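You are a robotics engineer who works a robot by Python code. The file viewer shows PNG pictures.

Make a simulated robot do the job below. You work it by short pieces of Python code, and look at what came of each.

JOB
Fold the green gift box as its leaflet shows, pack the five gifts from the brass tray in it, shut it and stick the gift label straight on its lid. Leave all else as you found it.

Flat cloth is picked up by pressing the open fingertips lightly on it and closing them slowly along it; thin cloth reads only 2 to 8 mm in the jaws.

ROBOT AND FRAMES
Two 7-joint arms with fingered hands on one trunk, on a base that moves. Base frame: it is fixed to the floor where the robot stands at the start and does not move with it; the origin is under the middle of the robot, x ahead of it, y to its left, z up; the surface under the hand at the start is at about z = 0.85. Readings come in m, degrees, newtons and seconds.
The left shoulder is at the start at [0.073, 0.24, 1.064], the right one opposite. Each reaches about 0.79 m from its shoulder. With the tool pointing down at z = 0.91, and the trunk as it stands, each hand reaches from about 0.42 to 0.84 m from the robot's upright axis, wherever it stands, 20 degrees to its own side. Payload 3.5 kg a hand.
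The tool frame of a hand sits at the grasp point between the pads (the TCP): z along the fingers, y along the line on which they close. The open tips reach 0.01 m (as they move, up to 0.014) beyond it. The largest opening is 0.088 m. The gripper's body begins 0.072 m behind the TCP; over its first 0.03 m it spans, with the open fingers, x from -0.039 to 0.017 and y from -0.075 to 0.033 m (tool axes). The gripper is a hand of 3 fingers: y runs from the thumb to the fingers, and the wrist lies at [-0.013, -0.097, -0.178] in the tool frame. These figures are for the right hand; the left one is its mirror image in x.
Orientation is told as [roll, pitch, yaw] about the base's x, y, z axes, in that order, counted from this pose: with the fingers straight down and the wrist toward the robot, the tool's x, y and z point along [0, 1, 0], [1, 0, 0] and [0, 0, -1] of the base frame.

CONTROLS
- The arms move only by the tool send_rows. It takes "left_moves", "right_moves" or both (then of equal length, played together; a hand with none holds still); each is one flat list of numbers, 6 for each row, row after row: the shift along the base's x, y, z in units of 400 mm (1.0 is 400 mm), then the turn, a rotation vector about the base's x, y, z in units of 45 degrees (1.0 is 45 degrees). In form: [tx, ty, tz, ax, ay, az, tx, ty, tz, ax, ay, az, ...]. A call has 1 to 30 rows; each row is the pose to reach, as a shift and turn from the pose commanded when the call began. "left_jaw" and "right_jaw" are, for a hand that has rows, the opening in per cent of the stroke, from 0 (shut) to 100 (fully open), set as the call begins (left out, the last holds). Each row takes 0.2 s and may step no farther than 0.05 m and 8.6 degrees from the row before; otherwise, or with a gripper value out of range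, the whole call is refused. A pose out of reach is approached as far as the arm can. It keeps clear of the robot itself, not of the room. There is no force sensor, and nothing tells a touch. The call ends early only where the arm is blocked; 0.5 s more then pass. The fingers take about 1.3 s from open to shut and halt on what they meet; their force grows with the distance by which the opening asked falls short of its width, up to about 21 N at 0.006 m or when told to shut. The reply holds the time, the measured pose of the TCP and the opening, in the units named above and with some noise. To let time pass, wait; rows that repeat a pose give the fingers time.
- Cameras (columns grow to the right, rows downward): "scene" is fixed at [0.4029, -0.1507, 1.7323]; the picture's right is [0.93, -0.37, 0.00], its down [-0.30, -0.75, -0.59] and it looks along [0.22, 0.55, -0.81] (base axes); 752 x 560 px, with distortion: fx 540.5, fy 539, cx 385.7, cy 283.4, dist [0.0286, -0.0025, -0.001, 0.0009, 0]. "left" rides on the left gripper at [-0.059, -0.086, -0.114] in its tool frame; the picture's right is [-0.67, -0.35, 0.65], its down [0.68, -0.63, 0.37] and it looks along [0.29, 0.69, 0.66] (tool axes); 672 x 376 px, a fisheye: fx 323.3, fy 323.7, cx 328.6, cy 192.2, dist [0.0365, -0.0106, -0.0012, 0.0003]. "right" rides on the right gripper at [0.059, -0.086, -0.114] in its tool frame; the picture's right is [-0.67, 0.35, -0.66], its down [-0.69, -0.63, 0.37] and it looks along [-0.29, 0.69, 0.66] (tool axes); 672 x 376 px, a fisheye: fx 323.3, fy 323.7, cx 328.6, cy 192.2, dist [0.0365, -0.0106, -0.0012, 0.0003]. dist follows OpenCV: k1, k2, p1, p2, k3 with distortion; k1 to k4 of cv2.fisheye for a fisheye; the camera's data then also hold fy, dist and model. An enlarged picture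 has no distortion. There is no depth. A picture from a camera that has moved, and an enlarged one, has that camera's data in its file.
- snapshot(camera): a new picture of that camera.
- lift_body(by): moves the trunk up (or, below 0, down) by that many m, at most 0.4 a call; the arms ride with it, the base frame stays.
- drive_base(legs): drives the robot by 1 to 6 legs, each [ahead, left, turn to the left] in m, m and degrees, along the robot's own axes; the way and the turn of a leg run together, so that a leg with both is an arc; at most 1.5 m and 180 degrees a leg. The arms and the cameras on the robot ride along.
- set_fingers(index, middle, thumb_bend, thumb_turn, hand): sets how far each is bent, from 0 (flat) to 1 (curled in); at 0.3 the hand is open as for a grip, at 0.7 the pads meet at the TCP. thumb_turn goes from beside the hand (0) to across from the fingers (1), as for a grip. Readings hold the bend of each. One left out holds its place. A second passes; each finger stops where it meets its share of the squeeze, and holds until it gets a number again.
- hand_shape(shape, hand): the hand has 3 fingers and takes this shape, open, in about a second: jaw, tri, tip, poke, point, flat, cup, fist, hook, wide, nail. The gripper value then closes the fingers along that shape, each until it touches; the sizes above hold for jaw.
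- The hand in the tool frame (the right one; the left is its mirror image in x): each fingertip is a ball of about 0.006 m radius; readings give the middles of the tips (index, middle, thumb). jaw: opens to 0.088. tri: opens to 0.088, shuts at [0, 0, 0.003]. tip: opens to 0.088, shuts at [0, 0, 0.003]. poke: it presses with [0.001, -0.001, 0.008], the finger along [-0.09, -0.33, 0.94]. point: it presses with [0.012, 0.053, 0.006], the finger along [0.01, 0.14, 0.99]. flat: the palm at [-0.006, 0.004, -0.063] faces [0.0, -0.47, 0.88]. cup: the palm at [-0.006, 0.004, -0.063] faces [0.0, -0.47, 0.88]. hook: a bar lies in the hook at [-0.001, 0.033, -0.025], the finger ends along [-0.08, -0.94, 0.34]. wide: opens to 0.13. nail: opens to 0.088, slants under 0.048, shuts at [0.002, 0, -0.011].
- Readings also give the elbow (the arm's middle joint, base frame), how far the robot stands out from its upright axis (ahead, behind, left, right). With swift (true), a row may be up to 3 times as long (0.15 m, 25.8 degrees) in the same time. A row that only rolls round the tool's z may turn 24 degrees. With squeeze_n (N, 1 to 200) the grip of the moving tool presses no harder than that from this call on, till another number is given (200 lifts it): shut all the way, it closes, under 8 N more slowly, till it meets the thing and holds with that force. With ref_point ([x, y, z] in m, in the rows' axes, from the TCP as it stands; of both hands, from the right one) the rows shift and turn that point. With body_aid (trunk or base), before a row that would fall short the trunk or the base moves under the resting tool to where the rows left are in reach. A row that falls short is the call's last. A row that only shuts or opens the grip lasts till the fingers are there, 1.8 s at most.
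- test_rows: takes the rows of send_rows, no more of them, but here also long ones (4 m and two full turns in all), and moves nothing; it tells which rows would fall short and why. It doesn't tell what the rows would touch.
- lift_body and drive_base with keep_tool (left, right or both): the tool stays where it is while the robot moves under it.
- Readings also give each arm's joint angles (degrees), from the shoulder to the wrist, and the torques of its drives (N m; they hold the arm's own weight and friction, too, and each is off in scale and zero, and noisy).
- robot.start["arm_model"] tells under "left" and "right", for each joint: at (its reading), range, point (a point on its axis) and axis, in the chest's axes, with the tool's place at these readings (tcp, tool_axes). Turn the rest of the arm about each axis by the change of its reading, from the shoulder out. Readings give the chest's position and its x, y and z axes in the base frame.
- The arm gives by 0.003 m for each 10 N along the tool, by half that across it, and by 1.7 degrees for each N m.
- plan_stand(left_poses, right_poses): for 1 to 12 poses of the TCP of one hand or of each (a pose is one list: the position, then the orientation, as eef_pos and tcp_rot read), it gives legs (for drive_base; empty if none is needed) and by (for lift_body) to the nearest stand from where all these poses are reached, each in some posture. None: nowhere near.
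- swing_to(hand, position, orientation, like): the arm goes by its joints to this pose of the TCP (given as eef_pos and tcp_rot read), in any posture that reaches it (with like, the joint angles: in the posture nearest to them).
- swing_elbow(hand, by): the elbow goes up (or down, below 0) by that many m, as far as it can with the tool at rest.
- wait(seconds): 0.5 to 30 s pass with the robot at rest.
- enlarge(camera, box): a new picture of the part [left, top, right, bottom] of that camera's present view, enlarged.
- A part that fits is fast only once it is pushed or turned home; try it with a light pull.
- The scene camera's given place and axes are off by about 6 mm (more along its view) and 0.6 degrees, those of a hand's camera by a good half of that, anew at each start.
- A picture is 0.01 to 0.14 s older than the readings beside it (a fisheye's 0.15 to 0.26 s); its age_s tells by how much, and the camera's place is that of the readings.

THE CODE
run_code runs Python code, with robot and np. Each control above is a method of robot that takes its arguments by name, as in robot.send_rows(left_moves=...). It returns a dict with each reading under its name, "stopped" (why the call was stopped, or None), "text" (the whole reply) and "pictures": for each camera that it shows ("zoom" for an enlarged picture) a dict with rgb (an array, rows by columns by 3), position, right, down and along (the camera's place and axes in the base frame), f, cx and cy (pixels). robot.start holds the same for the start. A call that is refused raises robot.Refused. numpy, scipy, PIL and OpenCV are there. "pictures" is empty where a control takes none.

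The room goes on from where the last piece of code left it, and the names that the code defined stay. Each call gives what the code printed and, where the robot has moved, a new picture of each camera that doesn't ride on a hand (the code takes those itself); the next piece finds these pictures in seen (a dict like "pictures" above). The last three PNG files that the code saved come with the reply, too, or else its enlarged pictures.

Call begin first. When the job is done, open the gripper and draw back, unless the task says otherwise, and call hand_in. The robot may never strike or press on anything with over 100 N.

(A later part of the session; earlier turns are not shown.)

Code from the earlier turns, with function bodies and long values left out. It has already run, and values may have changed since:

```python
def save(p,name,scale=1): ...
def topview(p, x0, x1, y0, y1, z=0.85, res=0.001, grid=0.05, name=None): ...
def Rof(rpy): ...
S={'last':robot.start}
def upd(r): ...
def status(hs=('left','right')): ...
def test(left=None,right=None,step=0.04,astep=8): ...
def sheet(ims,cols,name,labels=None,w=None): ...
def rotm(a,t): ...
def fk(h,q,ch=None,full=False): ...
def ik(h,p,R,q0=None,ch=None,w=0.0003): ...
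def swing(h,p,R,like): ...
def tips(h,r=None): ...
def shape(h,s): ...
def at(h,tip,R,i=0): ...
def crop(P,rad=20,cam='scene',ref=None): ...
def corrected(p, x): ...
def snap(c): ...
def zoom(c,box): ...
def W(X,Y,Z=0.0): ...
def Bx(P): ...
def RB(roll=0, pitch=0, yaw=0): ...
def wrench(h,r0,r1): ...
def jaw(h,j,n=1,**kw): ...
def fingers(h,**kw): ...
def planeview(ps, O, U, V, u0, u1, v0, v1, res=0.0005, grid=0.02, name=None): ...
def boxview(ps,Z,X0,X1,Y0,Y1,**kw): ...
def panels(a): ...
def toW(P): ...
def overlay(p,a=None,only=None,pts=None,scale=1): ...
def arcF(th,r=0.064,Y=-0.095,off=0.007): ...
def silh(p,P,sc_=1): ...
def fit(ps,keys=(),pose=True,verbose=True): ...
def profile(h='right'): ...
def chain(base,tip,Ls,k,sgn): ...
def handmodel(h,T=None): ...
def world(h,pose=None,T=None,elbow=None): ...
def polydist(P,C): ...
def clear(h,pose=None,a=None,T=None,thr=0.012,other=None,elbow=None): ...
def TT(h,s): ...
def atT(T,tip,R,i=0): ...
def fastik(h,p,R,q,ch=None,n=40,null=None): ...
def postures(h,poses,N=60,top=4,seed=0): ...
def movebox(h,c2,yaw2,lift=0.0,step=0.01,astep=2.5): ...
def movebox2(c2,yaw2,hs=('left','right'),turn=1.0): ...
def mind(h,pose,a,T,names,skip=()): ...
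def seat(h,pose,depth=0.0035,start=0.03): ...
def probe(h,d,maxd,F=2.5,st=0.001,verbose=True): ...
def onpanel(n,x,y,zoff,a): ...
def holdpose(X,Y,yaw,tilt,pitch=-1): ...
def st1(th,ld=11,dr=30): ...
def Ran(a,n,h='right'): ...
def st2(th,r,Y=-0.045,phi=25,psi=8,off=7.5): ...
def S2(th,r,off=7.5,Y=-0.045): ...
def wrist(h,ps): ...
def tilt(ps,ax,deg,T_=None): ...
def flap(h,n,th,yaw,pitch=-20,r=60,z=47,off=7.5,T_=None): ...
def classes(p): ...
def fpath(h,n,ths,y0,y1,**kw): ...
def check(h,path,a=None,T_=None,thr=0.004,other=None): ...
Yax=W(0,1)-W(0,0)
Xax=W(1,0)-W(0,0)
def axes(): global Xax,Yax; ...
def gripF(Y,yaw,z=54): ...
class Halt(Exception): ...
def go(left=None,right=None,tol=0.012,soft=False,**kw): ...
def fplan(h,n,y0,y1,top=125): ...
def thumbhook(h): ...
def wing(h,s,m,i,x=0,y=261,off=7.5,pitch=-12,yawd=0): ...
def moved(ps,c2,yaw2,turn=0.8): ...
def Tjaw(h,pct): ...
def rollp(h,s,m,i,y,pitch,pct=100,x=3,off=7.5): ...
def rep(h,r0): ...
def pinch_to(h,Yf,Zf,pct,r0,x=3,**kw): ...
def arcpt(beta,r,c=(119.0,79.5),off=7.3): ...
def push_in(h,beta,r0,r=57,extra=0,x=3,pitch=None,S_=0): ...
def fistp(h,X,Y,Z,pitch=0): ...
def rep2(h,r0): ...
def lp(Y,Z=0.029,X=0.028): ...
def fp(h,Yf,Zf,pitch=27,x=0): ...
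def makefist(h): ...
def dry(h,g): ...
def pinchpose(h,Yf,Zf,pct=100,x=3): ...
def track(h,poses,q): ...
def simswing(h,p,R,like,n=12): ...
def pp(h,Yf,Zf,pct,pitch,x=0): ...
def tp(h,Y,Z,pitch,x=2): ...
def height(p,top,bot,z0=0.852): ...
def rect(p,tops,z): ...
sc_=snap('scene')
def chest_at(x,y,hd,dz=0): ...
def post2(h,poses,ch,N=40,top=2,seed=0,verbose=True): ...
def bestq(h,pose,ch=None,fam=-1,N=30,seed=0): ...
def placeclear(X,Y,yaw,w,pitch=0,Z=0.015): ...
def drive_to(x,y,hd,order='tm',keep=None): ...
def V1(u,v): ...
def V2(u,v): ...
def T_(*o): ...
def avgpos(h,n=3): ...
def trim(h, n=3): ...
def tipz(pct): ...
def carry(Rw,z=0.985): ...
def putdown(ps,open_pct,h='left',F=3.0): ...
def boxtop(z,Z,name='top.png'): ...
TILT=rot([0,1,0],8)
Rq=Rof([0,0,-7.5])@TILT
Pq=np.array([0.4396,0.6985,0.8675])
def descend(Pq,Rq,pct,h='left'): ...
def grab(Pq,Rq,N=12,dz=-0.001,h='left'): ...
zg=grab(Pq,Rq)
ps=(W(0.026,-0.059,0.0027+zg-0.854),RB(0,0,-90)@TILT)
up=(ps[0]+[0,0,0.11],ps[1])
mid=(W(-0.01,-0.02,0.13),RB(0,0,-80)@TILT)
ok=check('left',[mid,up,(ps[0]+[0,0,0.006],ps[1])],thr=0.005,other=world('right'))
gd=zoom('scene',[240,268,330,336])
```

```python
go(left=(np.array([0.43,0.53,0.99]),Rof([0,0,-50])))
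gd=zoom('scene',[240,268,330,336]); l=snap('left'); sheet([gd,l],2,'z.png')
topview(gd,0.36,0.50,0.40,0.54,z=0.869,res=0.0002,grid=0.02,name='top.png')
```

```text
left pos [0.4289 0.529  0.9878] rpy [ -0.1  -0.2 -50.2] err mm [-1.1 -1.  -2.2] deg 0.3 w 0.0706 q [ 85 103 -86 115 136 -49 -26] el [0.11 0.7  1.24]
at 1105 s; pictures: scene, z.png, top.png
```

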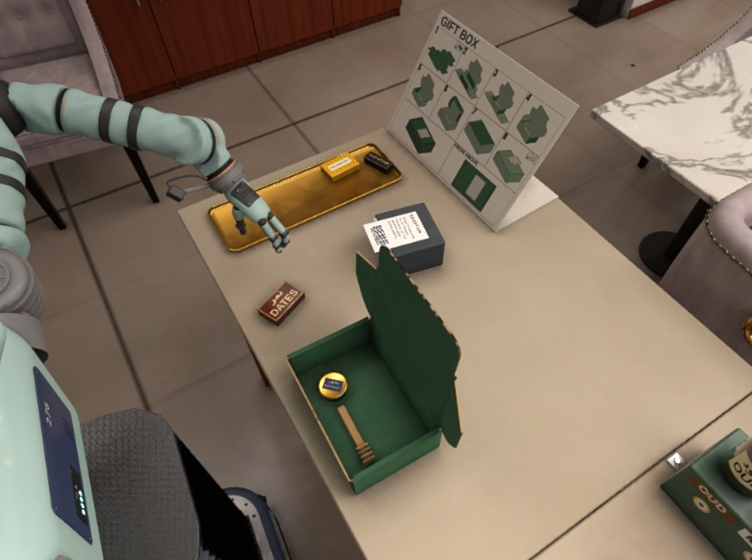

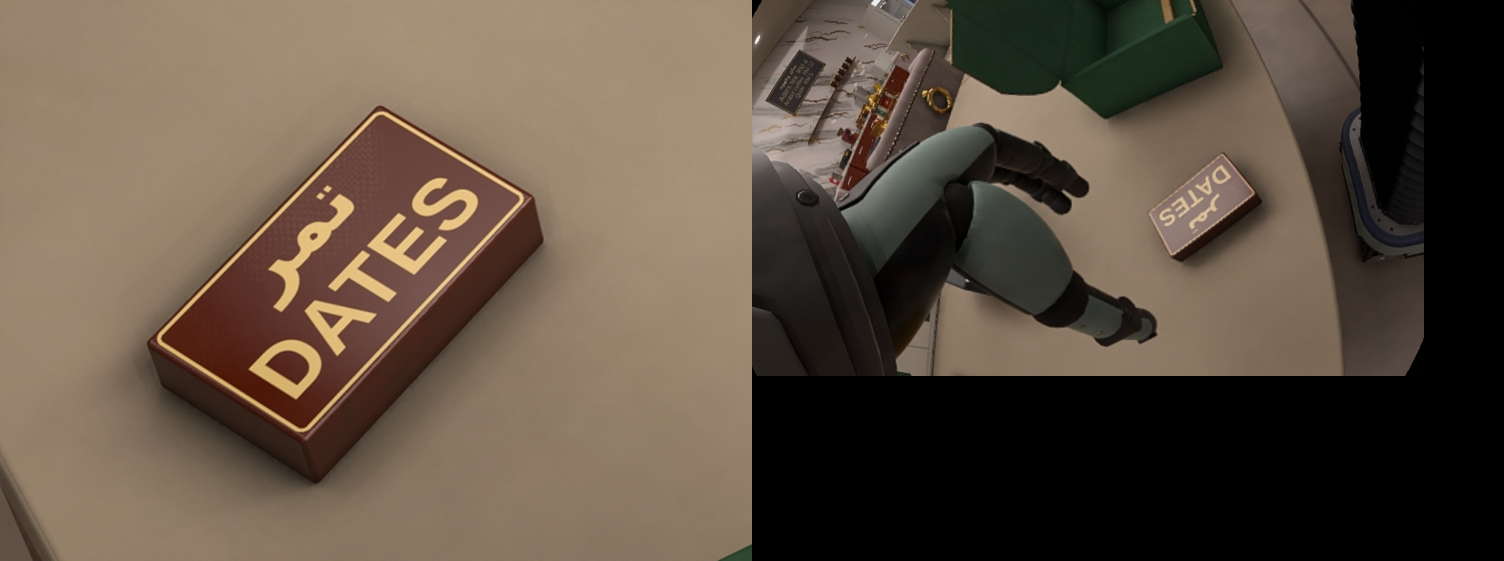

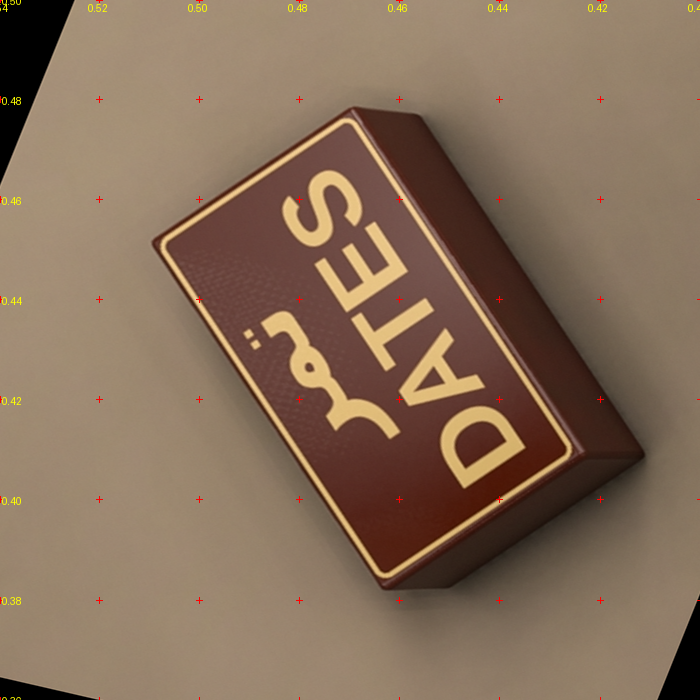

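```python
Rq=Rof([0,0,-56.2])@TILT; Pq=np.array([0.4303,0.4662,0.8625])
descend(Pq,Rq,80)
print(jaw('left',0,n=1,squeeze_n=12)); upd(robot.wait(seconds=0.7)); print(S['last']['left_width'],S['last']['left_bend'],S['last']['left_fingertips']); zg=avgpos('left')[2]; print('zg',zg)
ims=[zoom('left',[260,110,500,350])]; r0=S['last']
go(left=(Pq+[0,0,0.015],Rq),step=0.005,quiet=True)
for k in range(5):
    r=S['last']; print(r['t'],r['left_width'],r['left_bend'],r['left_fingertips'],np.round(wrench('left',r0,r),1)); ims.append(zoom('left',[260,110,500,350])); upd(robot.wait(seconds=2))
sheet(ims,3,'z.png',w=550)
```

```text
left pos [0.4291 0.4662 0.8954] rpy [  8.    0.  -56.2] err mm [-1.2  0.  -2.1] deg 0.0 w 0.0706 q [ 81  92 -94 124  95 -29  -8] el [0.16 0.7  1.21]
[-1.2  0.  -1.9]
0.014 [ 1.9 -1.6 -2.9] [0.8724 0.8744 0.8723]
0.008 [ 1.3 -0.9 -1.4] [0.8688 0.8708 0.8687]
0.003 [ 1.2 -0.8 -1.8] [0.864  0.866  0.8639]
0 [ 1.9 -1.4 -2.9] [0.8601 0.8621 0.86  ]
0.044
0.0437 [0.51, 0.51, 0.49, 1.0] [[-0.004, 0.0262, 0.0037], [0.0105, 0.0266, 0.003], [-0.0003, -0.0311, 0.0031]]
zg 0.8636333333333334
1115.2 0.0427 [0.51, 0.51, 0.5, 1.0] [[-0.0046, 0.0259, 0.0026], [0.0087, 0.0275, 0.0028], [-0.0004, -0.0312, 0.0024]] [-0.4  0.3  0.3]
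1117.2 0.0435 [0.51, 0.51, 0.49, 1.0] [[-0.0051, 0.0254, 0.0035], [0.0087, 0.0275, 0.0028], [0.0008, -0.0304, 0.0028]] [-0.2  0.2 -0.1]
1119.2 0.0435 [0.51, 0.51, 0.49, 1.0] [[-0.0051, 0.0254, 0.0035], [0.0087, 0.0275, 0.0028], [0.0008, -0.0304, 0.0028]] [-0.2  0.2 -0.1]
1121.2 0.0426 [0.51, 0.51, 0.51, 1.0] [[-0.0051, 0.0254, 0.0035], [0.0087, 0.0275, 0.0028], [-0.0003, -0.0309, 0.002]] [-0.3  0.2  0. ]
1123.2 0.0425 [0.51, 0.51, 0.51, 0.99] [[-0.0051, 0.0254, 0.0035], [0.0087, 0.0261, 0.0033], [-0.0012, -0.0311, 0.0017]] [-0.1  0.1 -0.2]
at 1125 s; pictures: scene, z.png
```

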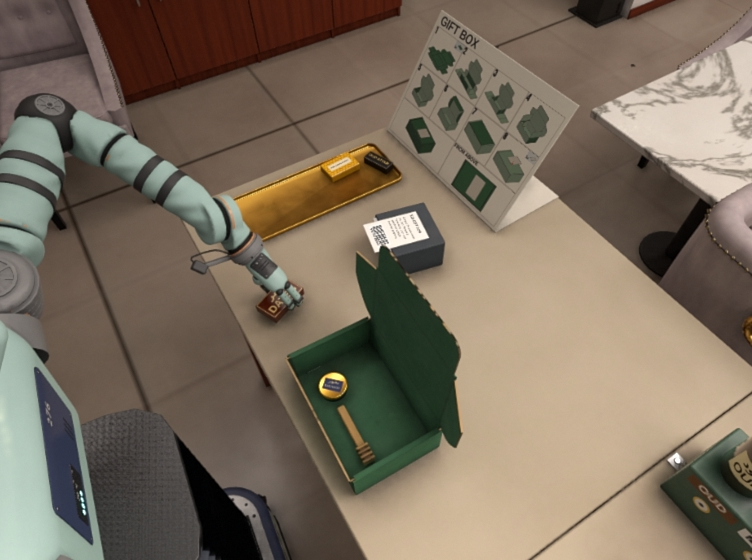

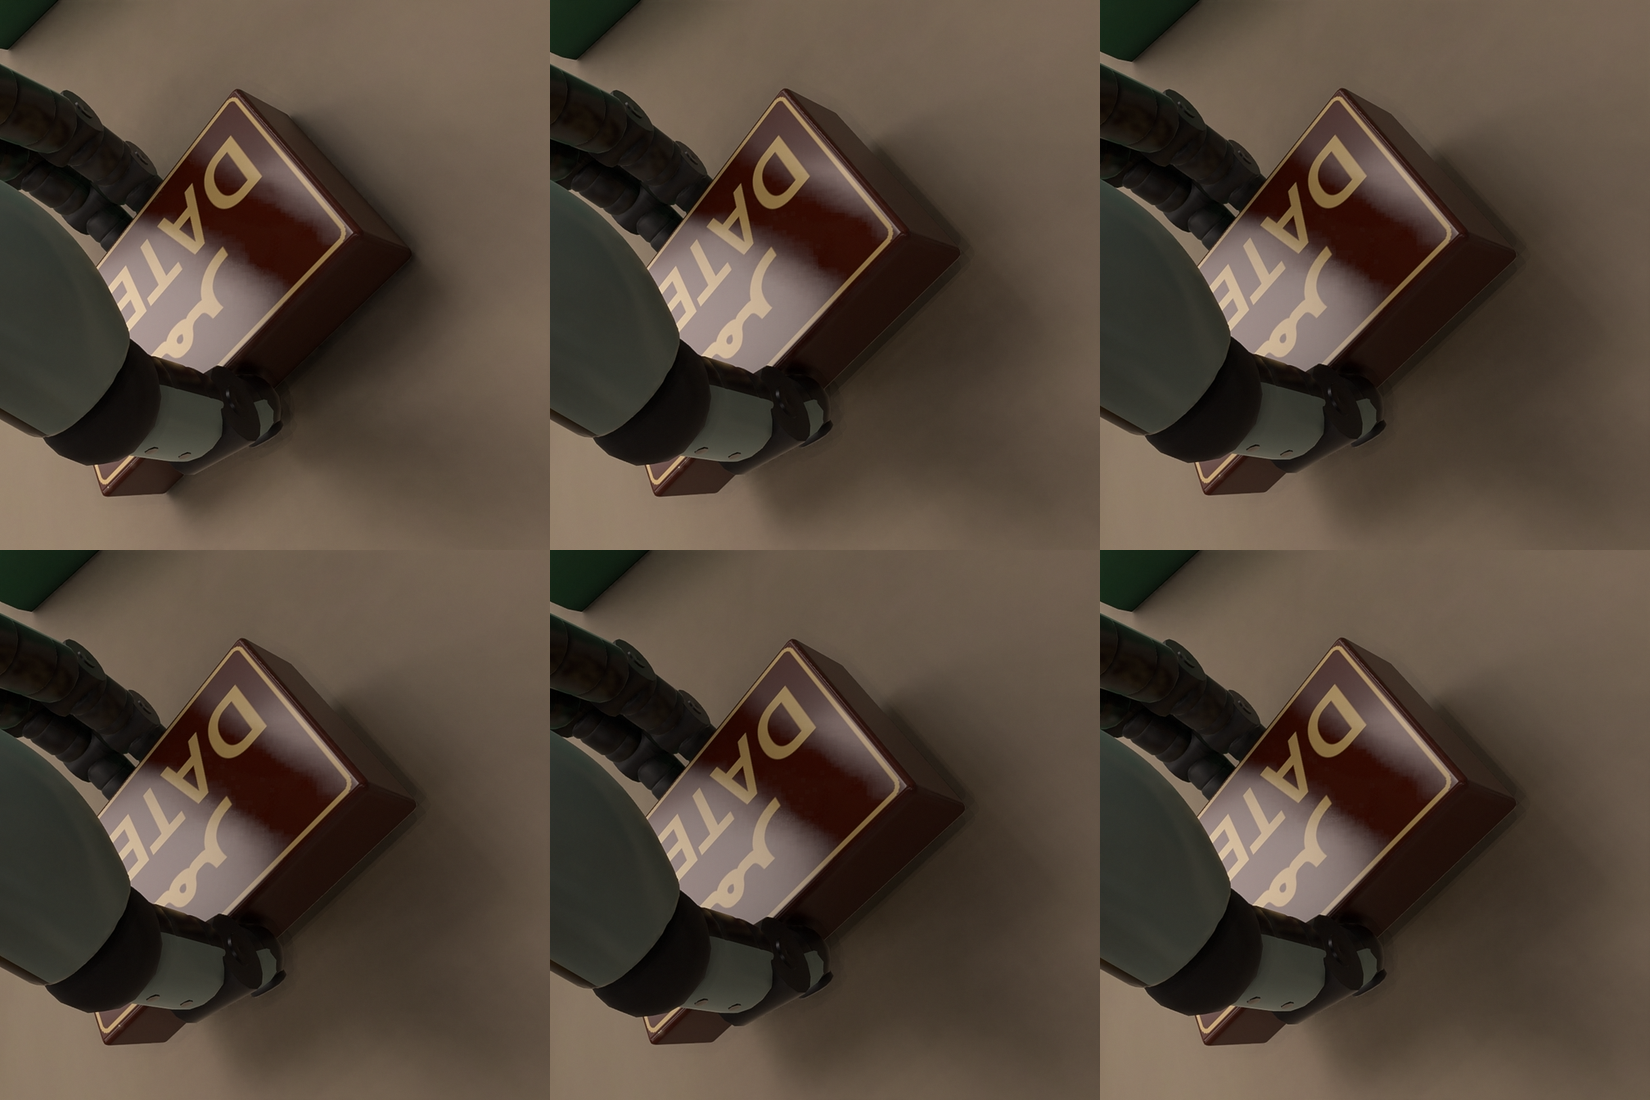

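```python
def held(h='left',lo=0.004):
    w=S['last'][h+'_width']; print('w',w)
    if w<lo: raise Halt('lost')
ps=(W(0.026,-0.059,0.0027+zg-0.85),RB(0,0,-90)@TILT)
path=[(np.array([0.43,0.46,0.955]),Rq),(W(-0.01,0.06,0.108),RB(0,0,-80)@TILT),(W(0.01,-0.03,0.10),ps[1]),(ps[0]+[0,0,0.06],ps[1])]
ok=check('left',path+[(ps[0]+[0,0,0.006],ps[1])],thr=0.005,other=world('right'))
if ok:
    go(left=path,step=0.015,astep=4); held()
    save(zoom('scene',[270,310,470,500]),'z0.png')
    putdown(ps,62)
    go(left=(W(-0.03,0.16,0.16),RB(0,0,-70)),step=0.03,quiet=True)
    z=zoom('scene',[270,310,470,500]); boxtop(z,0.02)
```

```text
check [(31, 'MR/mid1:5 MR/mid2:5 IR/mid1:5 IR/mid2:5'), (32, 'IR/mid1:4 IR/mid2:4'), (33, 'IR/mid1:4 IR/mid2:4')]
at 1125 s; pictures: none, as the robot has not moved
```

```python
ps=(W(0.026,-0.056,0.0027+zg-0.85),RB(0,0,-90)@TILT)
path=[(np.array([0.43,0.46,0.955]),Rq),(W(-0.01,0.06,0.108),RB(0,0,-80)@TILT),(W(0.01,-0.03,0.10),ps[1]),(ps[0]+[0,0,0.06],ps[1])]
ok=check('left',path+[(ps[0]+[0,0,0.006],ps[1])],thr=0.005,other=world('right'))
if ok:
    go(left=path,step=0.015,astep=4); held()
    save(zoom('scene',[270,310,470,500]),'z0.png')
    putdown(ps,62)
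    go(left=(W(-0.03,0.16,0.16),RB(0,0,-70)),step=0.03,quiet=True)
    z=zoom('scene',[270,310,470,500]); boxtop(z,0.02)
```

```text
check clear
left pos [0.5337 0.1532 0.9289] rpy [  7.9   0.  -82.2] err mm [-0.9  1.3  2.6] deg 0.3 w 0.0434 q [ 95  36 -86  87 111 -46 -10] el [0.36 0.49 1.17]
w 0.0434
trim [-0.6 -0.3  1.7]
0.002 [ 0.2 -0.3 -0.2] 3.8
0.0 [ 0.8 -1.2  0.7] -0.0
-0.0015 [0.6 0.  3.7] -0.4
open 0.0546
at 1143 s; pictures: scene, z0.png, top.png
```

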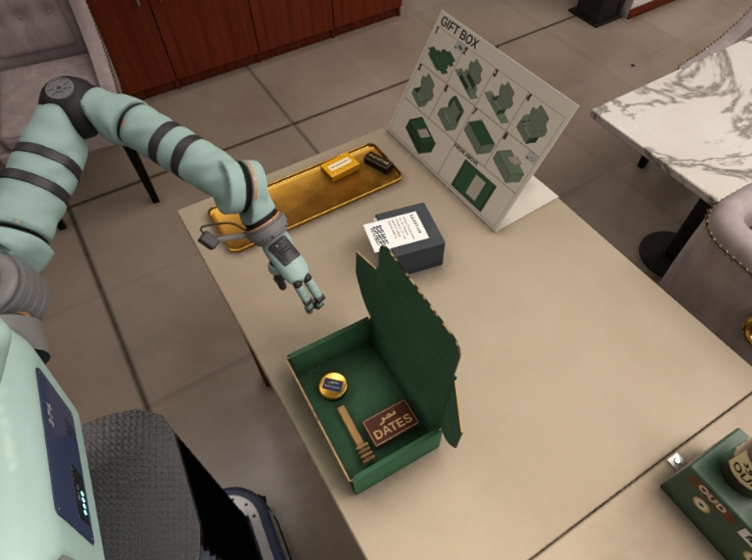

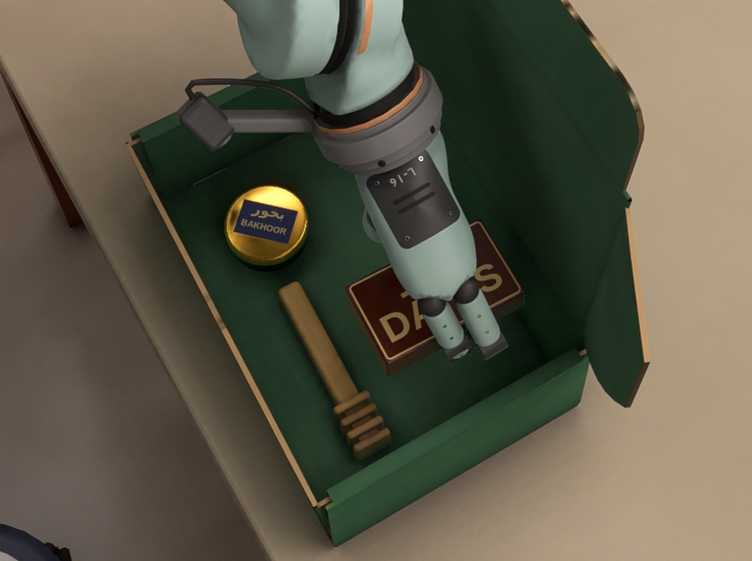

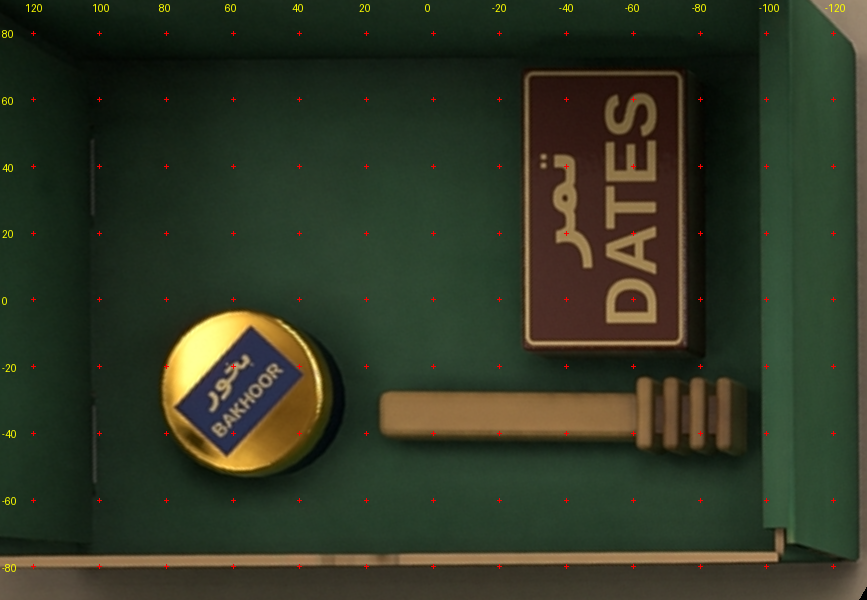

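```python
Ph_=np.array([0.6655,0.7920,0.8665]); Rh=Rof([0,0,-75.3])@TILT
Po_=np.array([0.7545,0.7715,0.868]); Ro=Rof([0,0,30.5])@TILT
plh=(W(0.032,0.014,0.015),RB(0,0,-90)@TILT); plo=(W(0.035,0.067,0.015),RB(0,5,-90)@TILT)
for st in ((0.03,0.46,-18),(0.04,0.42,-22),(0.03,0.46,-26)):
    ch=chest_at(*st); print(st)
    for n,ps_ in (('honey',(Ph_,Rh)),('oud',(Po_,Ro)),('plh',plh),('plo',plo)): print(' ',n,bestq('left',ps_,ch,N=24))
```

```text
(0.03, 0.46, -18)
  honey (27, array([ 28,  59,   6,  65, 116, -98, -46]))
  oud (39, array([ 57,  65, -49,  66,  68, -86,  89]))
  plh (32, array([ 96,  27, -97,  78,  88, -36,  23]))
  plo (40, array([ 97,  35, -98,  87,  89, -40,  25]))
(0.04, 0.42, -22)
  honey (24, array([  17,   63,   16,   63,  121, -101,  -50]))
  oud (48, array([ 51,  78, -53,  72,  72, -77,  89]))
  plh (46, array([ 94,  41, -97,  94,  75, -37,  35]))
  plo (39, array([ 71,  45, -67, 101,  79, -67,  28]))
(0.03, 0.46, -26)
  honey (28, array([ 11,  63,  19,  70, 120, -97, -46]))
  oud (45, array([ 48,  80, -51,  75,  73, -80,  95]))
  plh (45, array([ 93,  40, -96,  89,  78, -38,  35]))
  plo (43, array([ 70,  43, -65,  97,  79, -68,  29]))
at 1143 s; pictures: none, as the robot has not moved
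```

```python
go(left=(np.array([0.43,0.50,1.02]),Rof([0,0,-35])),left_jaw=80,quiet=True)
drive_to(0.03,0.45,-20,order='mt')
status()
print(test(left=[(Ph_+[0,0,0.10],Rh),(Ph_,Rh)]))
go(left=(Ph_+[-0.0,0,0.10],Rh))
l=snap('left'); save(l,'l.png',1.5)
topview(l,0.60,0.82,0.70,0.88,z=0.868,res=0.0003,grid=0.02,name='top.png')
```

```text
base [0.029, 0.4528, -20.6] None
left pos [0.5413 0.5732 1.0226] rpy [ -0.2   0.  -60.7] err mm [0. 0. 0.] deg 0.0 w 0.0702 q [ 94 104 -87 124 118 -49  10] el [0.33 0.89 1.25]
right pos [ 0.2511 -0.1205  1.0806] rpy [-0.1  0.1 -9.6] err mm [0. 0. 0.] deg 0.0 w 0.0824 q [ 79 124 -72 115 127 -56  14] el [-0.12 -0.04  1.28]
every row is in reach
left fingertips at the last pose, as now bent (base frame): [[0.671, 0.751, 0.863], [0.684, 0.755, 0.865], [0.655, 0.833, 0.863]]
left pos [0.6634 0.7955 0.966 ] rpy [  8.   -0.2 -75.2] err mm [-2.1  3.5 -0.5] deg 0.2 w 0.0702 q [ 58  99 -68  72 164 -69 -67] el [0.34 0.9  1.21]
at 1150 s; pictures: scene, l.png, top.png
```

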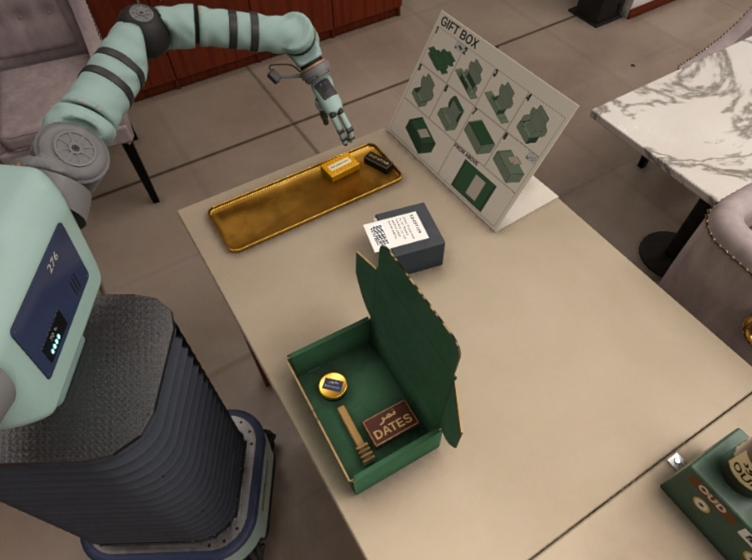

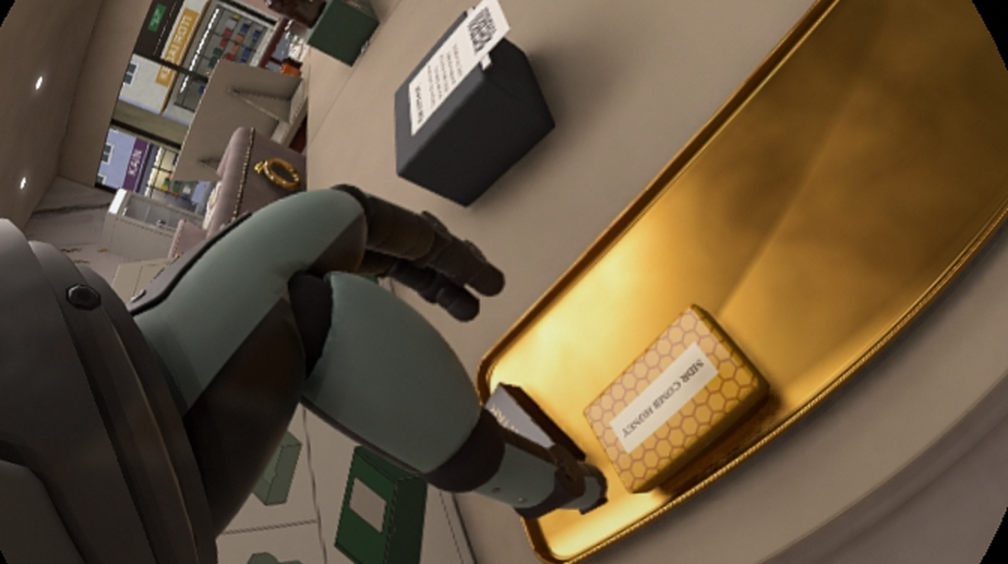

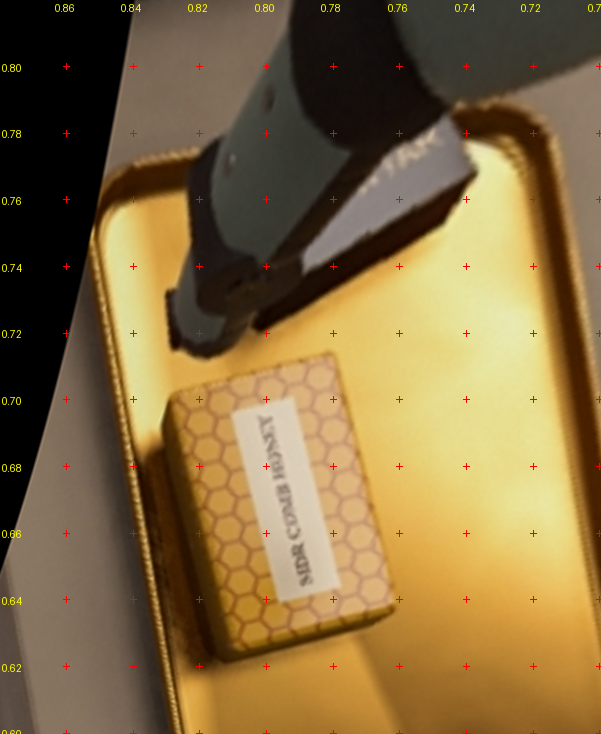

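```python
Ph_=np.array([0.6675,0.7950,0.8725]); Rh=Rof([0,0,-76])@TILT
descend(Ph_,Rh,74)
```

```text
left pos [0.6662 0.7955 0.9095] rpy [  8.1  -0.1 -75.7] err mm [-1.3  0.5  2. ] deg 0.3 w 0.0653 q [ 50  95 -64  70 163 -64 -73] el [0.35 0.89 1.18]
[-1.9  0.7  0.2]
0.014 [-0.6  0.2  0.1] [0.8831 0.8845 0.8827]
0.008 [-0.7  0.2  0.7] [0.8776 0.879  0.8774]
0.003 [-0.3 -0.1  0.1] [0.8726 0.874  0.8722]
0 [-0.7  0.2  0.9] [0.8696 0.871  0.8692]
at 1156 s; pictures: scene, z.png
```

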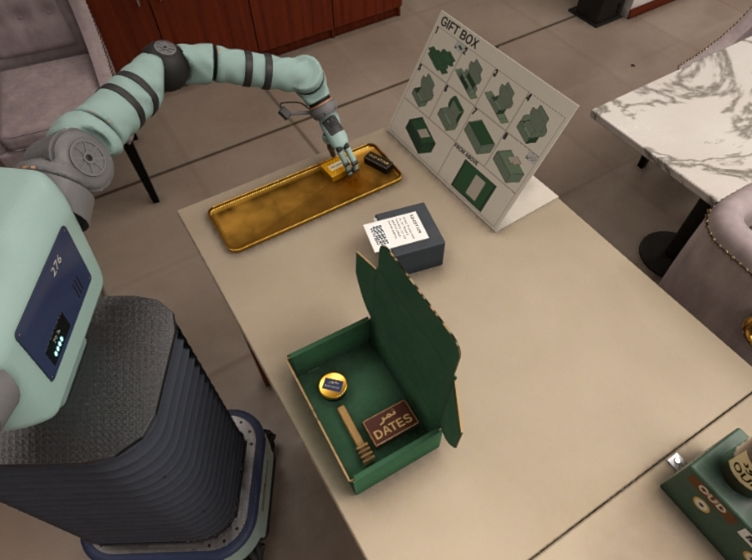

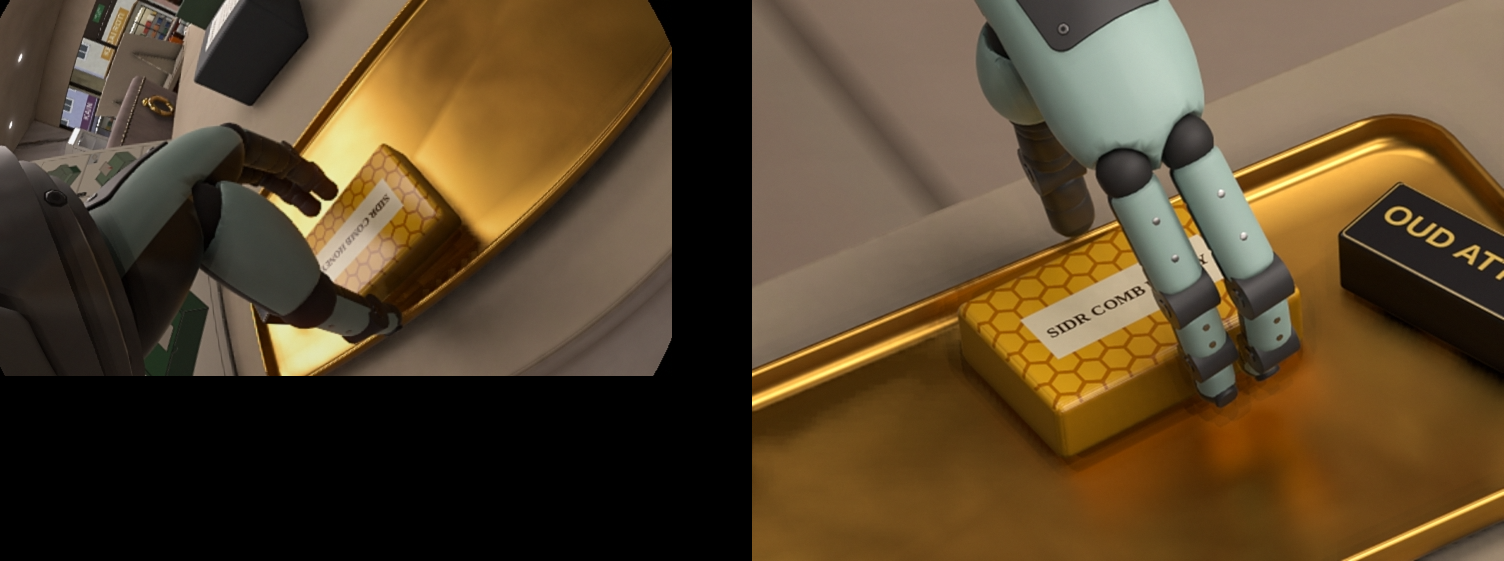

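```python
d=Rh[:,1].copy(); r0=S['last']
go(left=(Ph_+d*0.004-[0,0,0.0025],Rh),quiet=True); print(np.round(wrench('left',r0,S['last']),1),np.round(tips('left'),4))
print(jaw('left',0,n=2,squeeze_n=4))
go(left=(Ph_+d*0.024-[0.004,0,0.002],Rh),step=0.004,quiet=True); print(S['last']['left_width'],np.round(wrench('left',r0,S['last']),1))
jaw('left',74,n=3)
Ph2=Ph_+d*0.024-[0.004,0,0]; Ph2[2]=0.8675
go(left=(Ph2,Rh),step=0.003,quiet=True); print(np.round(wrench('left',r0,S['last']),1),np.round(tips('left'),4))
l=snap('left'); sheet([l,crop(Ph2,32)],2,'z.png')
```

```text
[0.1 0.3 1. ] [[0.6755 0.7505 0.8659]
 [0.6881 0.7535 0.8673]
 [0.6606 0.8282 0.8661]]
0.0496
0.0505 [ 0.9  1.6 -2.1]
[0.1 0.2 1.6] [[0.6761 0.7332 0.8655]
 [0.6902 0.7353 0.867 ]
 [0.6611 0.8125 0.8667]]
at 1162 s; pictures: scene, z.png
```

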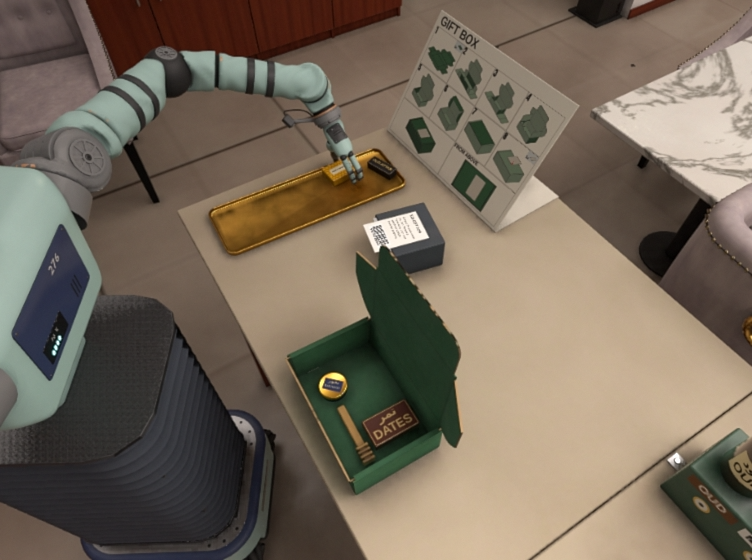

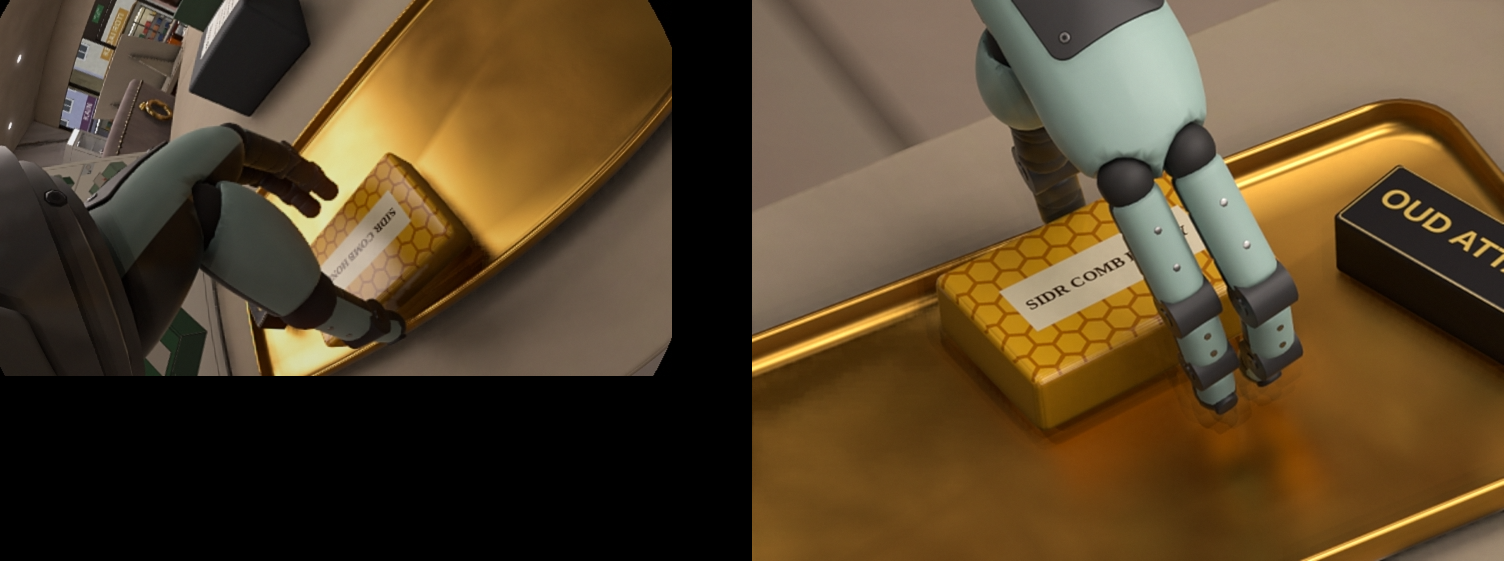

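```python
topview(l,0.60,0.80,0.68,0.86,z=0.871,res=0.0003,grid=0.02,name='top.png')
tr0=sc_  # scene picture from before any gift was taken
tn=snap('scene')
a_=topview(tr0,0.33,0.83,0.58,0.90,z=0.861,res=0.0008,grid=0.05); b_=topview(tn,0.33,0.83,0.58,0.90,z=0.861,res=0.0008,grid=0.05)
sheet([a_,b_],2,'z.png')
status(('left',))
```

```text
left pos [0.6714 0.7709 0.8687] rpy [  8.1   0.1 -75.7] err mm [ 2.1 -0.8  1.2] deg 0.3 w 0.0674 q [ 36  85 -43  69 148 -64 -66] el [0.36 0.89 1.13]
at 1162 s; pictures: top.png, z.png
```

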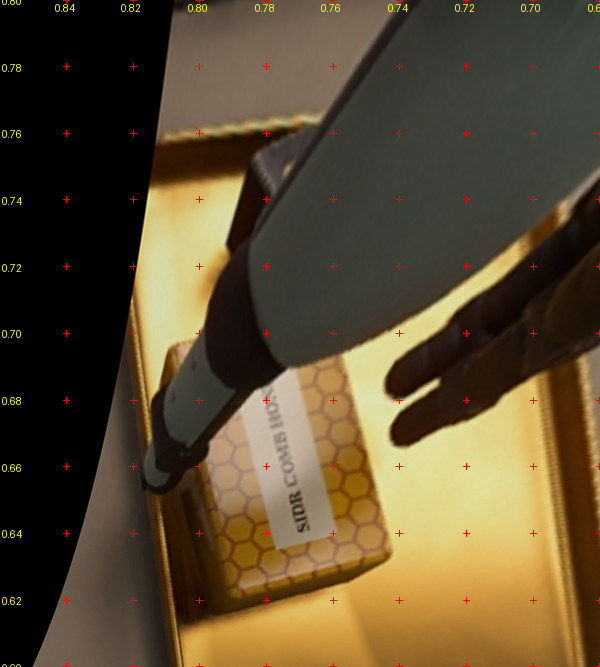

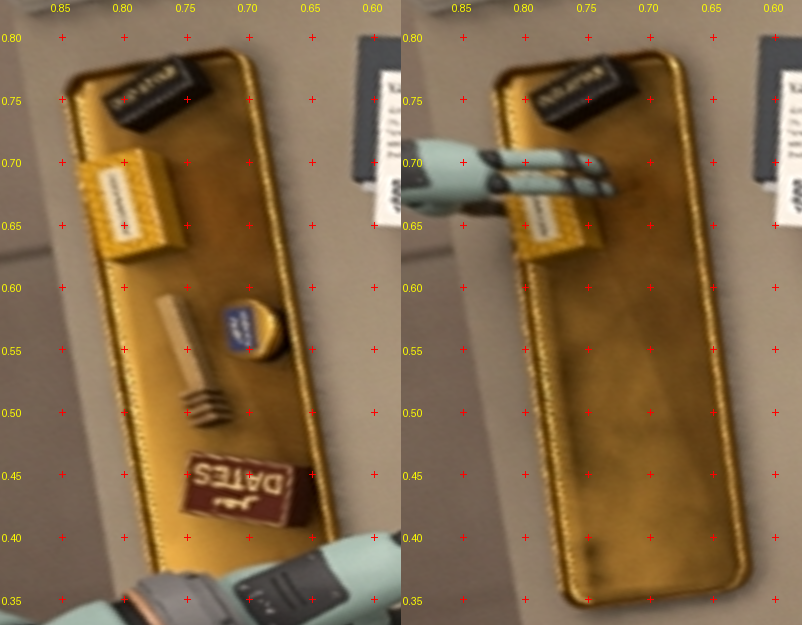

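```python
Ph3=np.array([0.6652,0.7765,0.8680]); r0=S['last']
go(left=[(np.array([0.6655,0.7715,0.8680]),Rh)],quiet=True)
go(left=[(Ph3,Rh)]*2,left_jaw=62,quiet=True,squeeze_n=12); print(S['last']['left_width'],np.round(wrench('left',r0,S['last']),1))
print(jaw('left',0,n=1,squeeze_n=12)); upd(robot.wait(seconds=0.7)); print(S['last']['left_width'],np.round(tips('left'),4)); zg=avgpos('left')[2]; print('zg',zg)
ims=[zoom('left',[260,110,500,350])]
go(left=(Ph3+[0,0,0.02],Rh),step=0.005,quiet=True); ims.append(zoom('left',[260,110,500,350])); upd(robot.wait(seconds=3)); ims.append(zoom('left',[260,110,500,350])); held()
ims.append(crop(Ph3,30))
sheet(ims,4,'z.png',w=470)
```

```text
0.054 [-1.   3.   2.1]
0.046
0.0456 [[0.6677 0.7498 0.8652]
 [0.6821 0.7532 0.8657]
 [0.6586 0.8092 0.8663]]
zg 0.8681
w 0.0459
at 1171 s; pictures: scene, z.png
```

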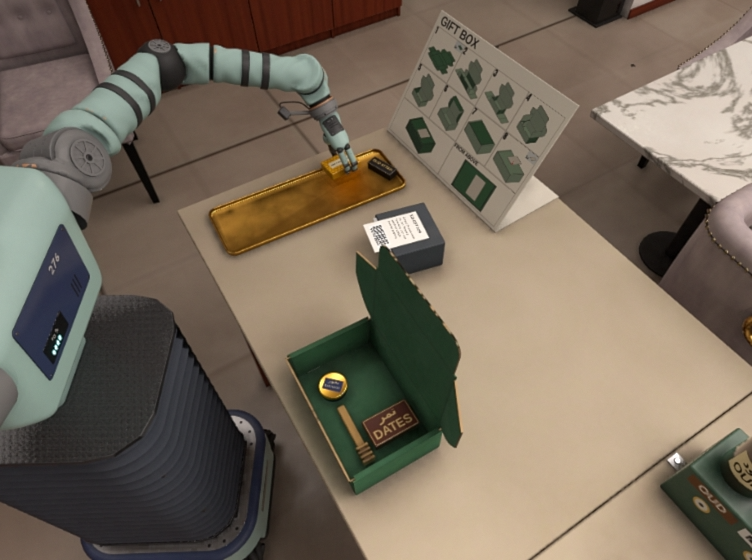

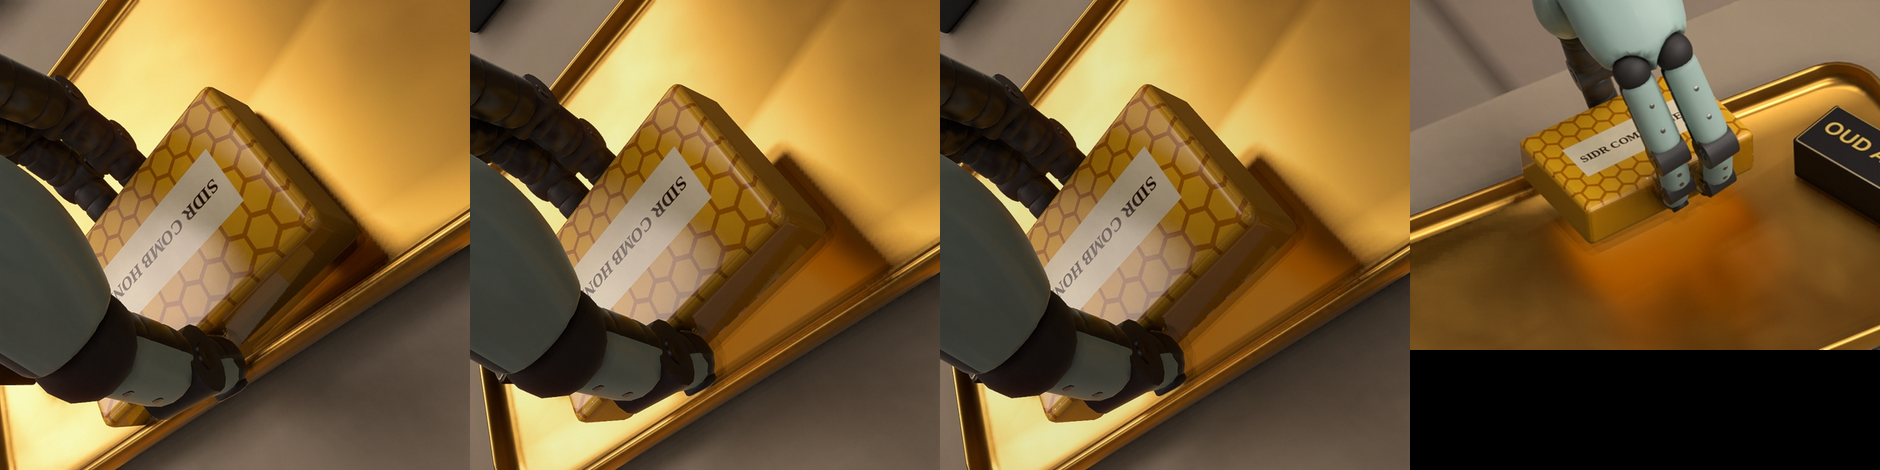

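```python
ps=(W(0.032,0.014,0.0027+zg-0.8548),RB(0,0,-90)@TILT)
p1=[(np.array([0.56,0.70,0.892]),Rh),(np.array([0.48,0.55,0.892]),Rh),(np.array([0.46,0.43,0.90]),Rh)]
p2=[(np.array([0.46,0.42,0.957]),Rh),(W(-0.005,0.08,0.108),RB(0,0,-86)@TILT),(W(0.015,0.02,0.10),ps[1]),(ps[0]+[0,0,0.05],ps[1])]
ok=check('left',p1+p2+[(ps[0]+[0,0,0.006],ps[1])],thr=0.005,other=world('right'))
print(test(left=p1+p2+[ps]))
if ok:
    go(left=p1,step=0.015,astep=4); held(lo=0.04)
    a_=zoom('left',[260,110,500,350])
    go(left=p2,step=0.015,astep=4); held(lo=0.04)
    sheet([a_,zoom('left',[260,110,500,350]),zoom('scene',[270,310,470,500])],3,'z.png',w=560)
```

```text
check clear
every row is in reach
left fingertips at the last pose, as now bent (base frame): [[0.532, 0.195, 0.862], [0.545, 0.197, 0.863], [0.53, 0.255, 0.863]]
left pos [0.4605 0.4285 0.9   ] rpy [  7.9  -0.1 -76. ] err mm [ 0.5 -1.5  0. ] deg 0.1 w 0.046 q [ 52  65 -52 133  73 -71  40] el [0.42 0.81 1.07]
w 0.046
left pos [0.5324 0.2214 0.9141] rpy [  7.9   0.3 -82.4] err mm [ 1.  -0.7 -1.9] deg 0.3 w 0.0448 q [ 75  30 -59  87  81 -71  24] el [0.46 0.6  1.07]
w 0.0448
at 1183 s; pictures: scene, z.png
```

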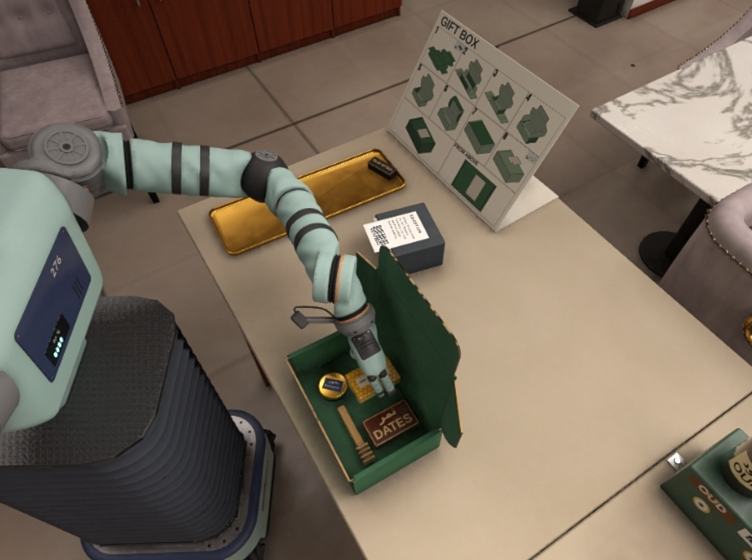

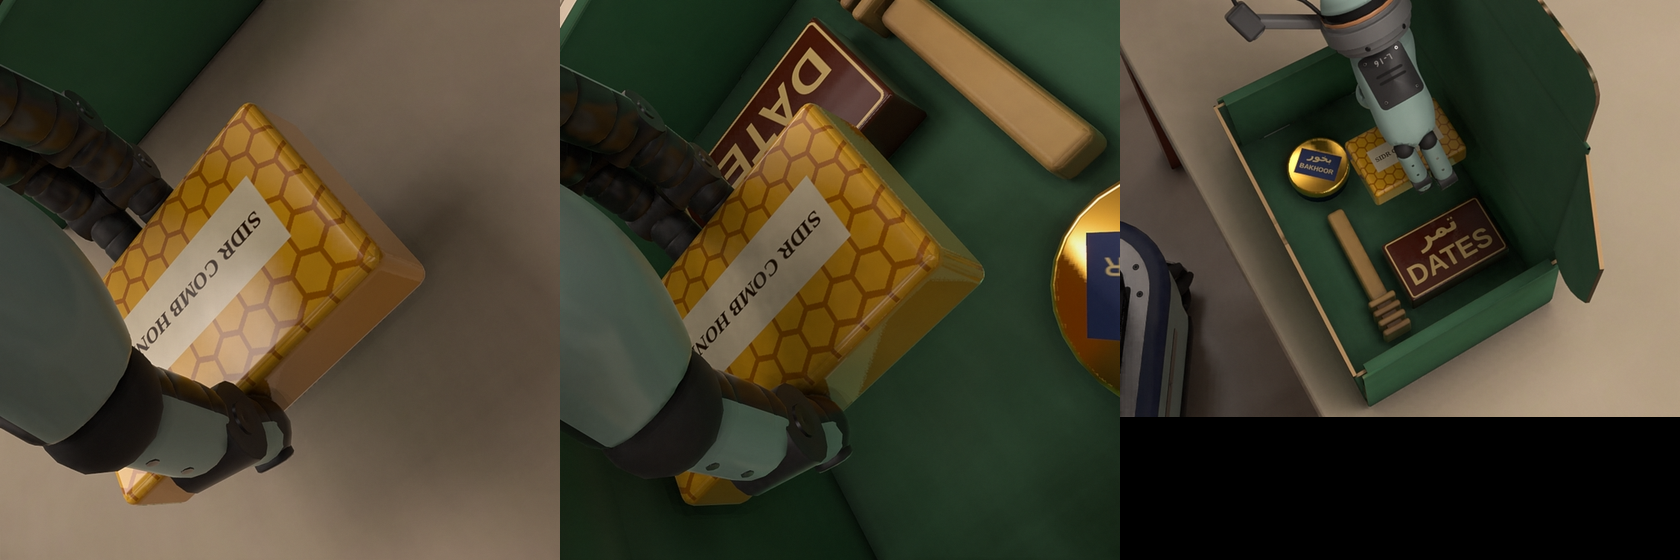

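```python
go(left=(ps[0]+[0,0,0.024],ps[1]),step=0.01,quiet=True)
z=zoom('scene',[270,310,470,500]); boxtop(z,0.043,'top0.png')
l=snap('left'); planeview(l,W(0,0,0.0245),Xax,Yax,-0.07,0.06,-0.06,0.10,res=0.0003,grid=0.02,name='top.png')
```

```text
at 1184 s; pictures: scene, top0.png, top.png
```

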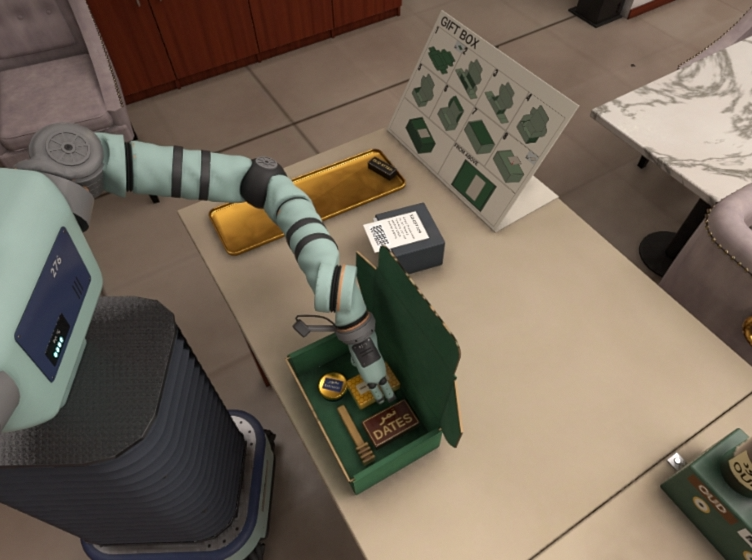

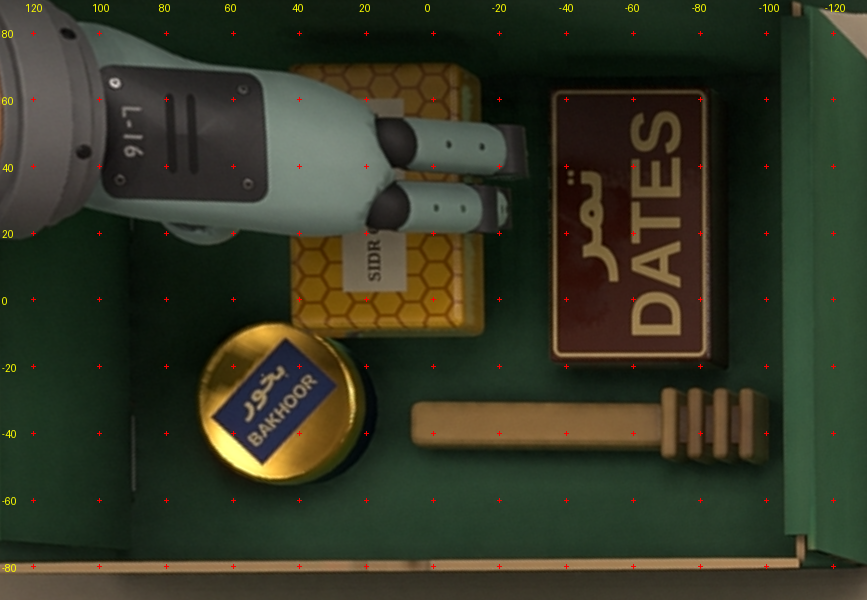

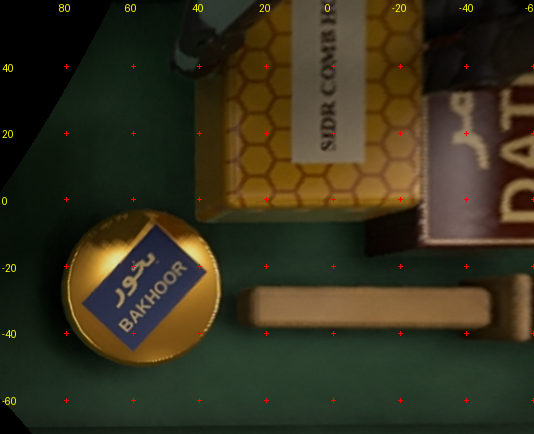

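```python
ps=(ps[0]+Xax*0.001-Yax*0.002,ps[1])
putdown(ps,63)
go(left=[(W(-0.03,0.14,0.15),RB(0,0,-75)),(np.array([0.50,0.56,1.0]),Rof([0,0,-30])),(np.array([0.66,0.70,0.99]),Rof([0,0,20]))],step=0.03)
z=zoom('scene',[270,310,470,500]); boxtop(z,0.02,'top0.png')
l=snap('left'); save(l,'l.png',1.5)
topview(l,0.68,0.84,0.66,0.84,z=0.872,res=0.0003,grid=0.02,name='top.png')
```

```text
trim [ 0.5 -0.2 -1.1]
0.002 [-0.1  1.5  5.7] 5.3
open 0.0533
left pos [0.662  0.6989 0.9913] rpy [ 0.3  0.2 19.9] err mm [ 2.  -1.1  1.3] deg 0.4 w 0.0543 q [ 57  94 -49 108  87 -89 104] el [0.36 0.88 1.19]
at 1197 s; pictures: scene, top0.png, l.png, top.png
```

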